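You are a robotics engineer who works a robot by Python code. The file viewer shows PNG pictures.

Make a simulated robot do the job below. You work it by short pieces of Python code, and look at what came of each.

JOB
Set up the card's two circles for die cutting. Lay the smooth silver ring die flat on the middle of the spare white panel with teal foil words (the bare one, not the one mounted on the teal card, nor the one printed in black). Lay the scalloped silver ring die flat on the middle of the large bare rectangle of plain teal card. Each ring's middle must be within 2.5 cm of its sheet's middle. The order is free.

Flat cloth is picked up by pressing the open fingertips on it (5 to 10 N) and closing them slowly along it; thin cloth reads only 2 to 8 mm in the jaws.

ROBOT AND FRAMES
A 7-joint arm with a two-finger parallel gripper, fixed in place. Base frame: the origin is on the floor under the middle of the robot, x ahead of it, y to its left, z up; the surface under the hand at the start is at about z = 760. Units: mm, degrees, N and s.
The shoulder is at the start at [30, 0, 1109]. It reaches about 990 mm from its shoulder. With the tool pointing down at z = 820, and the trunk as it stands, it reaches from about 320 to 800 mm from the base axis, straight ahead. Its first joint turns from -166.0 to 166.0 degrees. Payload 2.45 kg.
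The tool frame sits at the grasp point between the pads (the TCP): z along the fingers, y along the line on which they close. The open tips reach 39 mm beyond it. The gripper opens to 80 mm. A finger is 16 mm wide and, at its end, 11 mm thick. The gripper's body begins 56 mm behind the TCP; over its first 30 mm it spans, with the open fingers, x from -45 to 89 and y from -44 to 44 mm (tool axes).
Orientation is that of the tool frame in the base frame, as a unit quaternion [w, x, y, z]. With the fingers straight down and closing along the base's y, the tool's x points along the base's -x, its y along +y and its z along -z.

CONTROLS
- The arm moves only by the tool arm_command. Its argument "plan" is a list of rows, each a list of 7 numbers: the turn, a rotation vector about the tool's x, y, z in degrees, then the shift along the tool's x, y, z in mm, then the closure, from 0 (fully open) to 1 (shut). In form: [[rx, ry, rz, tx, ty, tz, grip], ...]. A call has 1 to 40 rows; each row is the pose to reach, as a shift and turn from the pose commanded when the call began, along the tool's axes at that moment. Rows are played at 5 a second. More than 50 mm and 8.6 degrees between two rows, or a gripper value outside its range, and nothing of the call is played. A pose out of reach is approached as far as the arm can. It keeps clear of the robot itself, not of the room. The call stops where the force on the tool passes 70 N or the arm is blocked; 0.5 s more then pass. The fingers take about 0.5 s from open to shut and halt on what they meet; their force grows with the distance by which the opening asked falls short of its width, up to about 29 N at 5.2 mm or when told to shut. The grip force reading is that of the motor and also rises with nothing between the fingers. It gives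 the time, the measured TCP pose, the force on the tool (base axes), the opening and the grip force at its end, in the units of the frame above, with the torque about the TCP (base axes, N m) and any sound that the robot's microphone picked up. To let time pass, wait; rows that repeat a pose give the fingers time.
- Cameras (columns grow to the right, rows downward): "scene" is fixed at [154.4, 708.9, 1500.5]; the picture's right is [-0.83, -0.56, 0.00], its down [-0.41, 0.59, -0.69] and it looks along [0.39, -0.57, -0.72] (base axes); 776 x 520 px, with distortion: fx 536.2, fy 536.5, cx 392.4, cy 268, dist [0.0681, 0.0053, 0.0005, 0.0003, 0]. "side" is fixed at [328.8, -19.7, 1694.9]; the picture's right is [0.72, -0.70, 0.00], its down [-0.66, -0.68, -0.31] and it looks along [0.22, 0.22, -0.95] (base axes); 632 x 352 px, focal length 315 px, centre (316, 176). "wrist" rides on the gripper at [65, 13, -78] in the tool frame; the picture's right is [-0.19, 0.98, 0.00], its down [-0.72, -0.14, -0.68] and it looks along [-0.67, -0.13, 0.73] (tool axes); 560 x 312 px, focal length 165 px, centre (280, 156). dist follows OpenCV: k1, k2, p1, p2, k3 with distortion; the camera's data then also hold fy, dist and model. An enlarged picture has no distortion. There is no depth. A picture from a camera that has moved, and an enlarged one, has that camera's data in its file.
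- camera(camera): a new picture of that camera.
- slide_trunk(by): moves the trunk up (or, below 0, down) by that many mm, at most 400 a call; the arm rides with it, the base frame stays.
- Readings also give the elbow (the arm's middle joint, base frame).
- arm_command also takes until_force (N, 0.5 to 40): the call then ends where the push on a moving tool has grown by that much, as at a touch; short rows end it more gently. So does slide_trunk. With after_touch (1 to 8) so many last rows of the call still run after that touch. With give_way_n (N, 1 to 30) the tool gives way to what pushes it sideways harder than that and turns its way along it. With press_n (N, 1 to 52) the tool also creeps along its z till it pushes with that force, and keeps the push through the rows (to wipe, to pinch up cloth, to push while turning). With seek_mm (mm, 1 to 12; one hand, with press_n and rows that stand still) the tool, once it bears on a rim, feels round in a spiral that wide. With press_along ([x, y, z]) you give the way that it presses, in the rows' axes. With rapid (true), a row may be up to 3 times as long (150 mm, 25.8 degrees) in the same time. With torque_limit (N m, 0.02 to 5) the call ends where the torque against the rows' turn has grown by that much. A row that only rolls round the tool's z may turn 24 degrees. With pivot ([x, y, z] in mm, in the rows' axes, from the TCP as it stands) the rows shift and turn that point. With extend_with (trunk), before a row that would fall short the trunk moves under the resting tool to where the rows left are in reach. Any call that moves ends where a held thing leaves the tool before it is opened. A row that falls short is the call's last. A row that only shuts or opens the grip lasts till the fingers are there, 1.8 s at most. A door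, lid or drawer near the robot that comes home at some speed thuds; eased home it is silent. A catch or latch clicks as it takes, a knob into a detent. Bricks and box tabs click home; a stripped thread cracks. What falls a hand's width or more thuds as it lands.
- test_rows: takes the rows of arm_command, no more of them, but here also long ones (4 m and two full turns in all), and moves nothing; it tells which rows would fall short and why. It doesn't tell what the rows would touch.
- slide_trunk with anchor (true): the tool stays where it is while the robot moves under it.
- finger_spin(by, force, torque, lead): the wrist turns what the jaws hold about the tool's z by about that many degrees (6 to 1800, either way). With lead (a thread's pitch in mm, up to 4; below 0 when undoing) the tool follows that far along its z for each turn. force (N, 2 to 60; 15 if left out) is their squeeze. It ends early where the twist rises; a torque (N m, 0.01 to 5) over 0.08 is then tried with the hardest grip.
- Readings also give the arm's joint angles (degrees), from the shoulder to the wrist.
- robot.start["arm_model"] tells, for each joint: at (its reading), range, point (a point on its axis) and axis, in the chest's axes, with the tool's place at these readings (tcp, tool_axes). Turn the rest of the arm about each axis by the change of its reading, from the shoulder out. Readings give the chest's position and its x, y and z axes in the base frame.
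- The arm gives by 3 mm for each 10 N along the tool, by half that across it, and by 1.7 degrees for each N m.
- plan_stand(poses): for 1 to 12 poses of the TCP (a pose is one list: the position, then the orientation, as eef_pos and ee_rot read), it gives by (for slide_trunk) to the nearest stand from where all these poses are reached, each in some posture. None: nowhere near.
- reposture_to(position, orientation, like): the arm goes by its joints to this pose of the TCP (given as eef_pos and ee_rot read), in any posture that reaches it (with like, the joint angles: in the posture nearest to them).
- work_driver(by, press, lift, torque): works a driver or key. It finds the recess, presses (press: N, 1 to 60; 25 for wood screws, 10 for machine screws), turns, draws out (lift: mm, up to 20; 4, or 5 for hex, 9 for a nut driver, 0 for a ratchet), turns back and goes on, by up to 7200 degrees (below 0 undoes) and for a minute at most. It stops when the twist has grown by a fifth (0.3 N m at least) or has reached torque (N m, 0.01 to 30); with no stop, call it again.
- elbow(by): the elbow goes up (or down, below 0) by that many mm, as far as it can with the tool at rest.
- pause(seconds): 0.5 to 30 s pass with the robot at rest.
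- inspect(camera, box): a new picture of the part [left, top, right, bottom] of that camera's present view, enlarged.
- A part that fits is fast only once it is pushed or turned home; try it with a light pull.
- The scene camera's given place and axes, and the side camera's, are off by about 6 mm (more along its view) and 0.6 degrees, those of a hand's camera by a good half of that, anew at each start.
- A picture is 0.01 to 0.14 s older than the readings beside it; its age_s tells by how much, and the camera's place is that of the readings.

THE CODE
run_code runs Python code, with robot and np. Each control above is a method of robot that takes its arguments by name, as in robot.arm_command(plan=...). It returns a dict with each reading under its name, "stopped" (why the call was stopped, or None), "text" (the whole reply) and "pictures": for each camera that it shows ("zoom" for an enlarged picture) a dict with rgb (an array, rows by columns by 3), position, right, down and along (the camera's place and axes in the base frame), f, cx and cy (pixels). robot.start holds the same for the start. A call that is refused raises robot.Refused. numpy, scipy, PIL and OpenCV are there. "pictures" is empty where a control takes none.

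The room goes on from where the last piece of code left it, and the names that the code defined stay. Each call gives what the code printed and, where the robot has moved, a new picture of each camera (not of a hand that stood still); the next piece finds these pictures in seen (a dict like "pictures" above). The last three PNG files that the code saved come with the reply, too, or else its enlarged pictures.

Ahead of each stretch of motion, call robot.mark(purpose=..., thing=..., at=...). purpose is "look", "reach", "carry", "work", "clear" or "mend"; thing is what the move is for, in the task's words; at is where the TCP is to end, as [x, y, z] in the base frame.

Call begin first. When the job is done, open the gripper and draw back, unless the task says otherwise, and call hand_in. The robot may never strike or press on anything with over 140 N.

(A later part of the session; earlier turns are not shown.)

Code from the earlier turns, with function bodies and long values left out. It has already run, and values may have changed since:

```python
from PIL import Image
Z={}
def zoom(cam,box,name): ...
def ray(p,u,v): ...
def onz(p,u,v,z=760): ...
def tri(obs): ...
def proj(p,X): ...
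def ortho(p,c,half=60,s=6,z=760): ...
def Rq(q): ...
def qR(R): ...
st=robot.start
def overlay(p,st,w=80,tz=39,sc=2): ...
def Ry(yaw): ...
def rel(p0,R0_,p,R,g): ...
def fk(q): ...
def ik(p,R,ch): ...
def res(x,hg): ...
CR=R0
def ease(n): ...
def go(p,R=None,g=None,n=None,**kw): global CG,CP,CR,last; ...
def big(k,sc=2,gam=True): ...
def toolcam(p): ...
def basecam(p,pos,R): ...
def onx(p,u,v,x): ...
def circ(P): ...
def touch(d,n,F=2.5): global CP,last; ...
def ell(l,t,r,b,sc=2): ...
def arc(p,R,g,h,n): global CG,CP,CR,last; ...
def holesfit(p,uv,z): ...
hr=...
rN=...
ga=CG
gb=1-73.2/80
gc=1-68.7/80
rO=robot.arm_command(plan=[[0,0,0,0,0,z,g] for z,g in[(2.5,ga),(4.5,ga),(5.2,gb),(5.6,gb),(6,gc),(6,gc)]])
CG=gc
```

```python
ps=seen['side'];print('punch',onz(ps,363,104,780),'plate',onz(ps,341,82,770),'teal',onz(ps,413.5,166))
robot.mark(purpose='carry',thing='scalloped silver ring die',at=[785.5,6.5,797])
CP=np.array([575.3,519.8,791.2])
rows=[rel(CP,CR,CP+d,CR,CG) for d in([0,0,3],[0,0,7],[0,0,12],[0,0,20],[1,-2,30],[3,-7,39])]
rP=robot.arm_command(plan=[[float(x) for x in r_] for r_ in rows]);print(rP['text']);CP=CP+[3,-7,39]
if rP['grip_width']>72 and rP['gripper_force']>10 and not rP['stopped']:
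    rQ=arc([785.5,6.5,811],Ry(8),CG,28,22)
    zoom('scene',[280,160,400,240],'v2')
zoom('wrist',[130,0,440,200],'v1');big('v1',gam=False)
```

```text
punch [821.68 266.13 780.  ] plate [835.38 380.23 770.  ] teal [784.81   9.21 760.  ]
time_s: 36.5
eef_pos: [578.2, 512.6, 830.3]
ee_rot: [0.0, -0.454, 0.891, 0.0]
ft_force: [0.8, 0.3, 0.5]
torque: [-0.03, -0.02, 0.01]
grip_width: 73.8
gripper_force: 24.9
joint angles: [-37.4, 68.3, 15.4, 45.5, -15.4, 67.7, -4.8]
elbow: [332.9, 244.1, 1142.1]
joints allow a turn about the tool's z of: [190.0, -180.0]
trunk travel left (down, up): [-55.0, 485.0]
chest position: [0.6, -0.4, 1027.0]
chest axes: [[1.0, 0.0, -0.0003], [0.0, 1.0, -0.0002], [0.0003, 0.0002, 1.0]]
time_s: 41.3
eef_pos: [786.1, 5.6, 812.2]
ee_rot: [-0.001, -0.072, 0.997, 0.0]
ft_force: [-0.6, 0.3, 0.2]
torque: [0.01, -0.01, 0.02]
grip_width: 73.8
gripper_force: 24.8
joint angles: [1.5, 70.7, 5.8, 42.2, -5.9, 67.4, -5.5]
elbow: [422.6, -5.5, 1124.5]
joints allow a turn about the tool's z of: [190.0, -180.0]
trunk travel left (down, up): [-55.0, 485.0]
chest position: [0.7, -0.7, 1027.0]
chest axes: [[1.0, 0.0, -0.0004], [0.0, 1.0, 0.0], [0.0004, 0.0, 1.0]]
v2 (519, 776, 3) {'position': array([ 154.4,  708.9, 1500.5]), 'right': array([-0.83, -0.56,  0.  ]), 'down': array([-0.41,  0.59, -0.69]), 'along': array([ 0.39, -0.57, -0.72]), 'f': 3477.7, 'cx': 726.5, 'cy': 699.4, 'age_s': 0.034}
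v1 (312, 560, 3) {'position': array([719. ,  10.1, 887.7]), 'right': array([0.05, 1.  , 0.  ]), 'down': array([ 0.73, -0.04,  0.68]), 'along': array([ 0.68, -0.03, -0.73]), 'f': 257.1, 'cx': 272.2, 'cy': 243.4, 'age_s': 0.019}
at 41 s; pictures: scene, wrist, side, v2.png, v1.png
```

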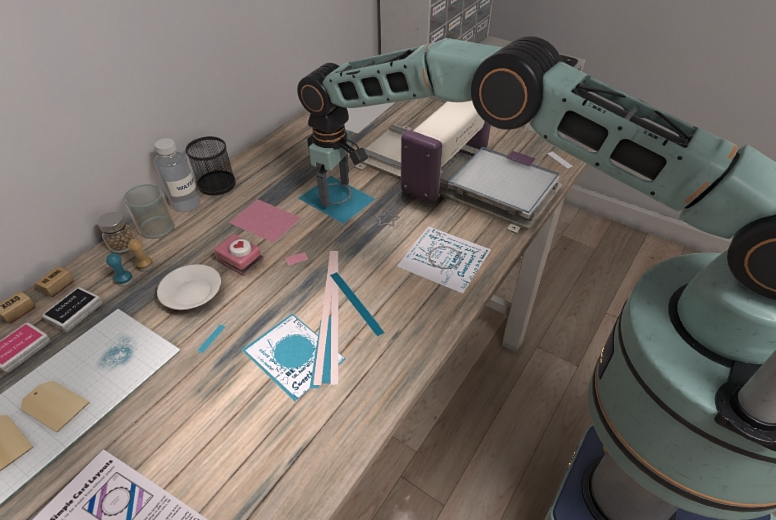

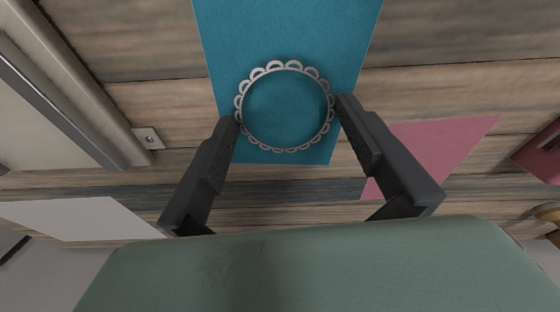

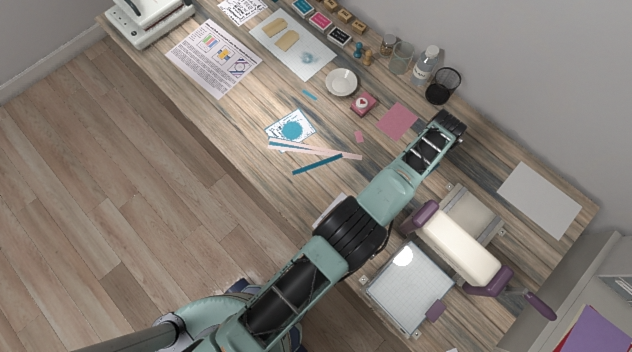

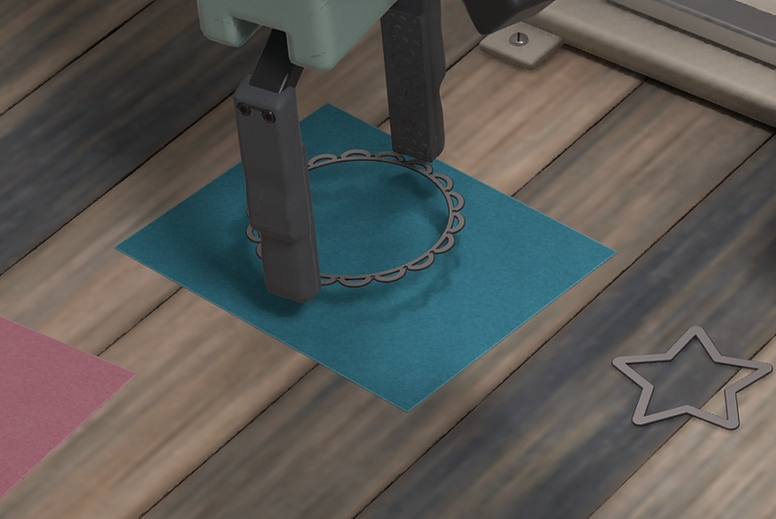

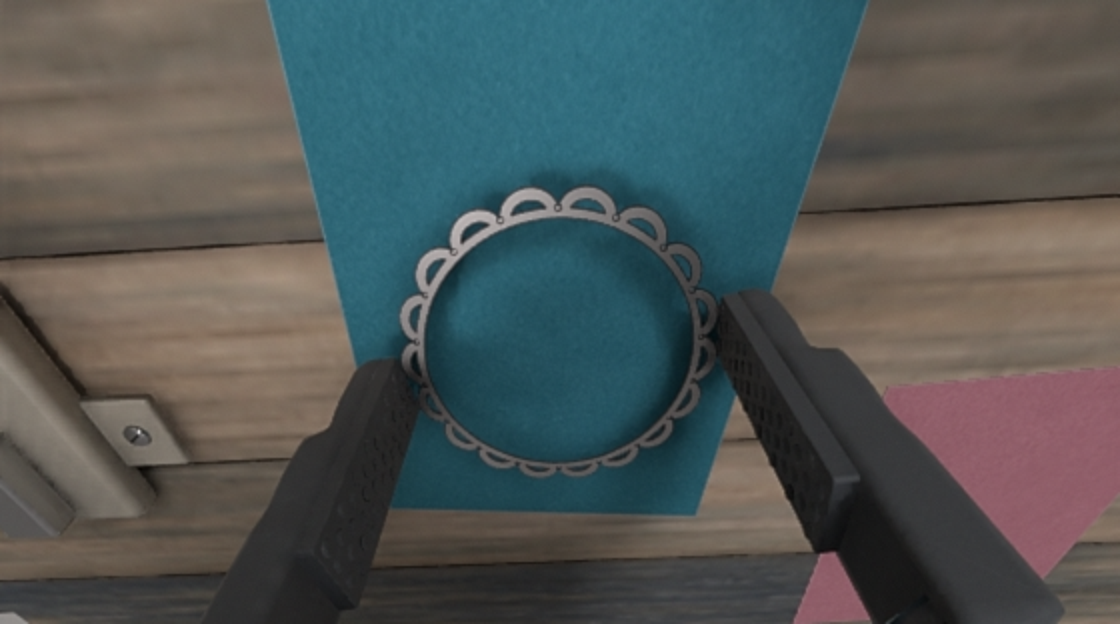

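```python
tc=np.mean([onz(Z['v2'],*q) for q in[(328,103),(616,252),(408,411),(115,247)]],0);rc=onz(Z['v2'],356,218,775.5);print(tc,rc)
off=np.clip((tc-rc)[:2],-4,4)
robot.mark(purpose='carry',thing='scalloped silver ring die',at=[float(785.5+off[0]),float(6.5+off[1]),797])
rows=[[0,0,0]+[float(x) for x in CR.inv().apply([*(off*min(1,e/.6)),-18*e])]+[CG] for e in(0.2,0.42,0.6,0.7,0.78,0.85,0.92,1)]
rR=robot.arm_command(plan=rows,until_force=2.0);print(rR['text'])
zoom('scene',[280,160,400,240],'x2')
```

```text
[778.22  12.45 760.  ] [778.28  15.71 775.5 ]
time_s: 43.2
eef_pos: [785.8, 2.1, 798.0]
ee_rot: [-0.001, -0.072, 0.997, 0.0]
ft_force: [-1.0, 0.0, 2.3]
torque: [-0.01, -0.01, 0.01]
grip_width: 73.8
gripper_force: 25.0
joint angles: [1.8, 71.9, 5.7, 41.7, -5.9, 66.7, -5.9]
elbow: [426.1, -6.9, 1117.3]
joints allow a turn about the tool's z of: [190.0, -180.0]
trunk travel left (down, up): [-55.0, 485.0]
chest position: [0.6, -0.7, 1027.0]
chest axes: [[1.0, 0.0, -0.0002], [0.0, 1.0, 0.0], [0.0002, 0.0, 1.0]]
stopped in row 7: the force on the tool changed by as much as was asked; the commanded pose now lies on the row's line, as far along as the tool got
x2 (519, 776, 3) {'position': array([ 154.4,  708.9, 1500.5]), 'right': array([-0.83, -0.56,  0.  ]), 'down': array([-0.41,  0.59, -0.69]), 'along': array([ 0.39, -0.57, -0.72]), 'f': 3477.7, 'cx': 726.5, 'cy': 699.4, 'age_s': 0.034}
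at 43 s; pictures: scene, wrist, side, x2.png
```

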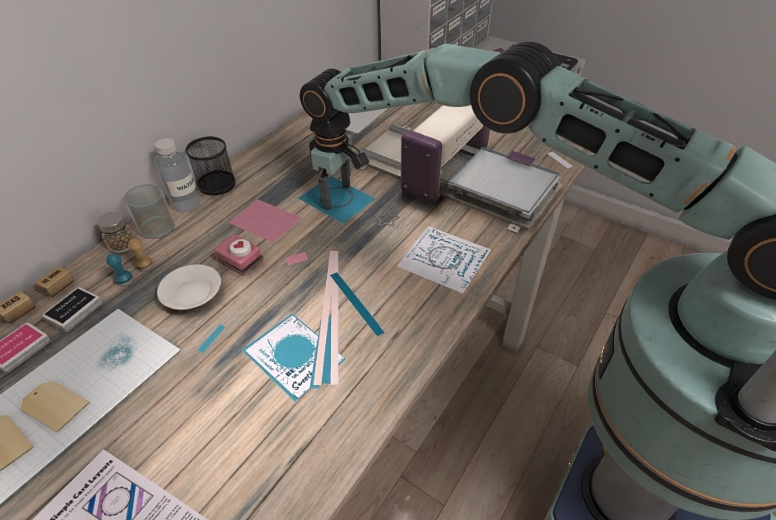

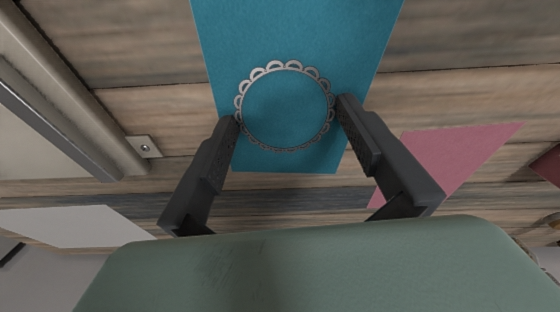

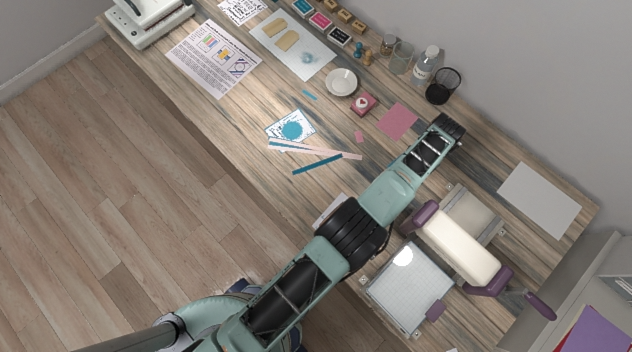

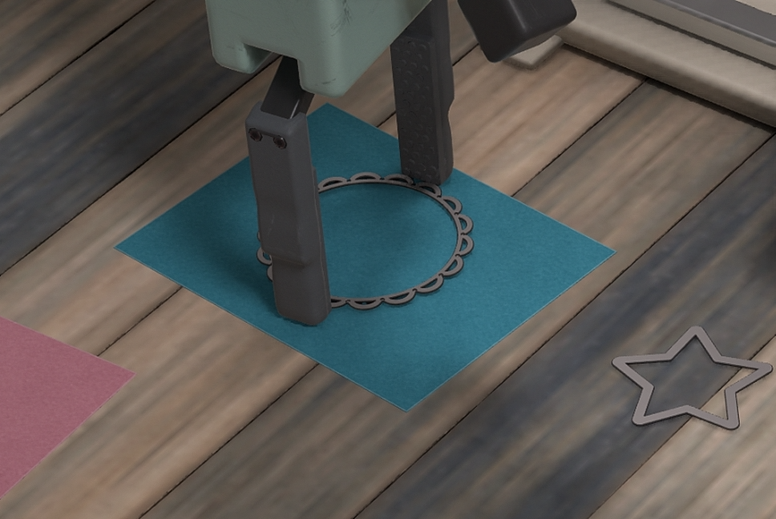

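```python
robot.mark(purpose='clear',thing='scalloped silver ring die',at=[725,15,950])
CP=np.array([785.5,3,797.3])
rows=[rel(CP,CR,CP+d,CR,g) for d,g in(([0,0,0.9],.02),([0,0,1.7],.02),([0,0,2.5],.02),([0,0,4.5],.02),([0,0,15],0),([-3,1,40],0),([-14,3,75],0),([-32,7,110],0),([-50,10,138],0),([-60,12,152],0))]
rS=robot.arm_command(plan=[[float(x) for x in r_] for r_ in rows]);print(rS['text'])
zoom('scene',[280,160,400,240],'y1');zoom('scene',[380,210,510,300],'y2')
```

```text
time_s: 46.4
eef_pos: [725.6, 14.9, 949.2]
ee_rot: [-0.001, -0.072, 0.997, 0.0]
ft_force: [-0.4, -0.5, 0.0]
torque: [0.03, 0.03, 0.0]
grip_width: 79.0
gripper_force: 0.0
joint angles: [1.8, 49.9, 6.1, 62.3, -5.0, 68.1, -4.2]
elbow: [366.3, -5.2, 1256.4]
joints allow a turn about the tool's z of: [200.0, -190.0]
trunk travel left (down, up): [-55.0, 485.0]
chest position: [0.7, -0.7, 1027.0]
chest axes: [[1.0, 0.0, -0.0004], [0.0, 1.0, 0.0], [0.0004, 0.0, 1.0]]
y1 (519, 776, 3) {'position': array([ 154.4,  708.9, 1500.5]), 'right': array([-0.83, -0.56,  0.  ]), 'down': array([-0.41,  0.59, -0.69]), 'along': array([ 0.39, -0.57, -0.72]), 'f': 3477.7, 'cx': 726.5, 'cy': 699.4, 'age_s': 0.05}
y2 (519, 776, 3) {'position': array([ 154.4,  708.9, 1500.5]), 'right': array([-0.83, -0.56,  0.  ]), 'down': array([-0.41,  0.59, -0.69]), 'along': array([ 0.39, -0.57, -0.72]), 'f': 3100.5, 'cx': 84.9, 'cy': 334.7, 'age_s': 0.05}
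at 46 s; pictures: scene, wrist, side, y1.png, y2.png
```

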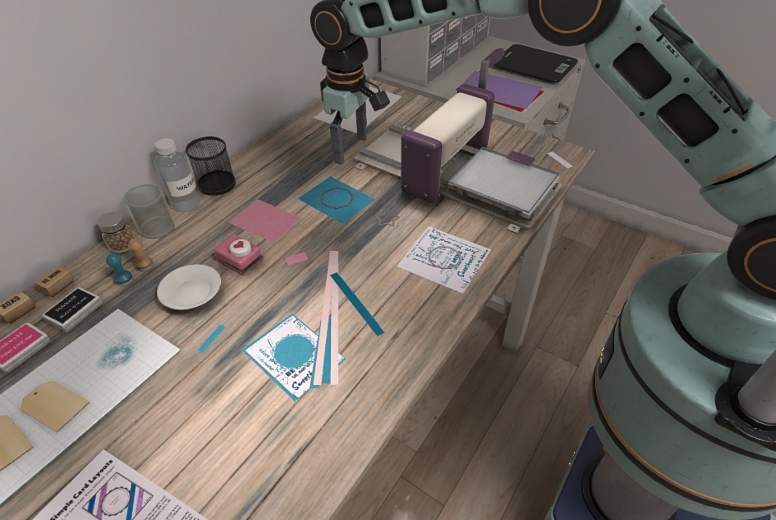

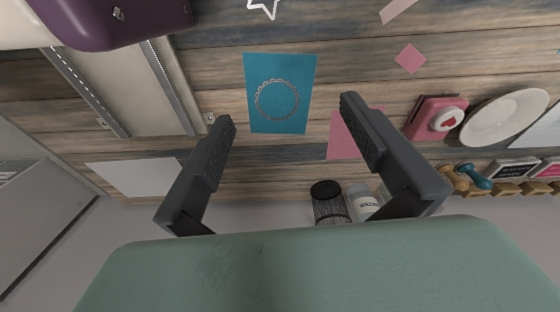

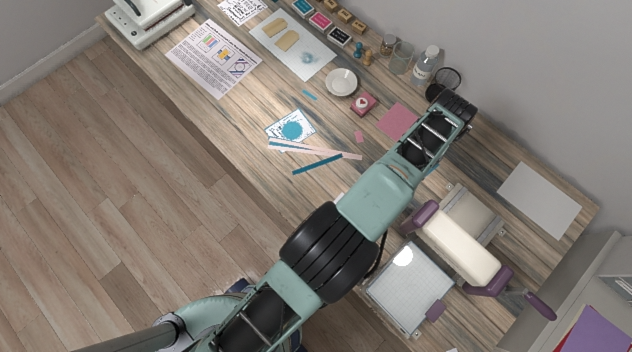

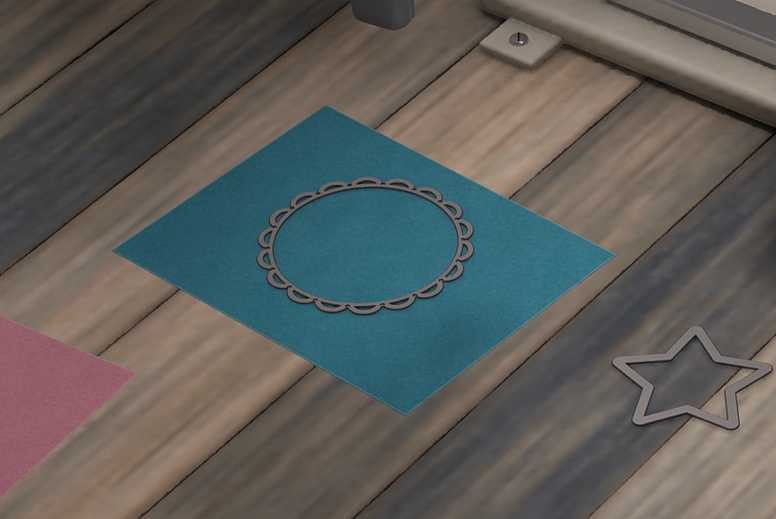

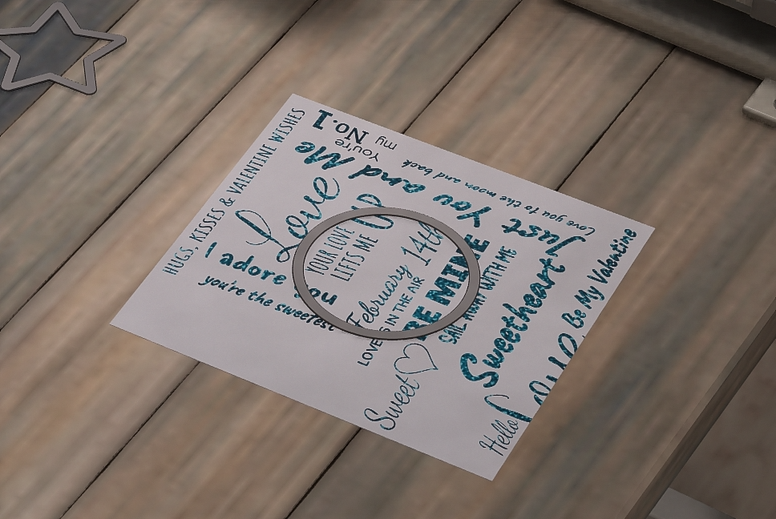

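```python
t=np.mean([onz(Z['y1'],*q) for q in[(326,106),(615,255),(405,414),(112,250)]],0);print('teal',t,circ([onz(Z['y1'],u,v,761) for u,v in ell(257,177,474,314,1)]))
t=np.mean([onz(Z['y2'],*q) for q in[(293,93),(655,228),(493,480),(110,323)]],0);print('panel',t,circ([onz(Z['y2'],u,v,761) for u,v in ell(292,207,481,339,1)]))
A=np.array(st['pictures']['scene']['rgb'],float);B=np.array(seen['scene']['rgb'],float)
Image.fromarray(np.clip(np.abs(A-B)*4,0,255).astype(np.uint8)).save('diff.png')
```

```text
teal [777.84  14.14 760.  ] (array([779.26,  11.1 ]), np.float64(73.70084835729108), np.float64(0.9426267360449395))
panel [489.6   37.38 760.  ] (array([489.98,  37.05]), np.float64(63.68352589556107), np.float64(0.7638740707422399))
at 46 s; pictures: diff.png
```

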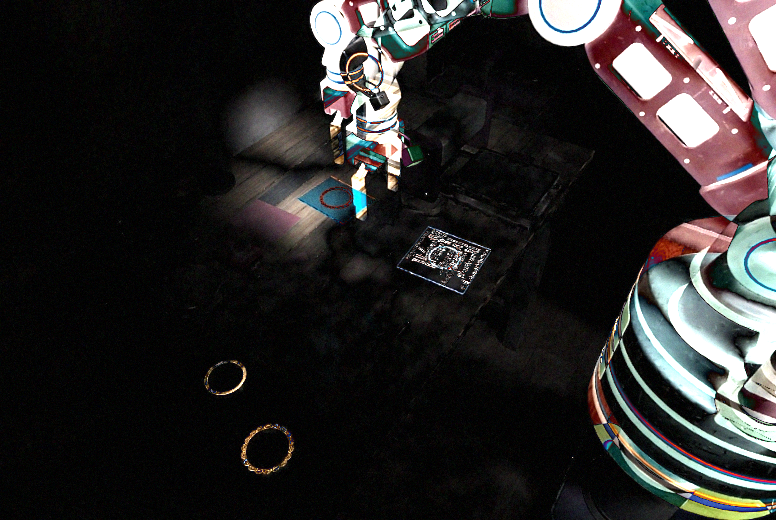

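Request:
hand_in()

```text
Handed in.
```

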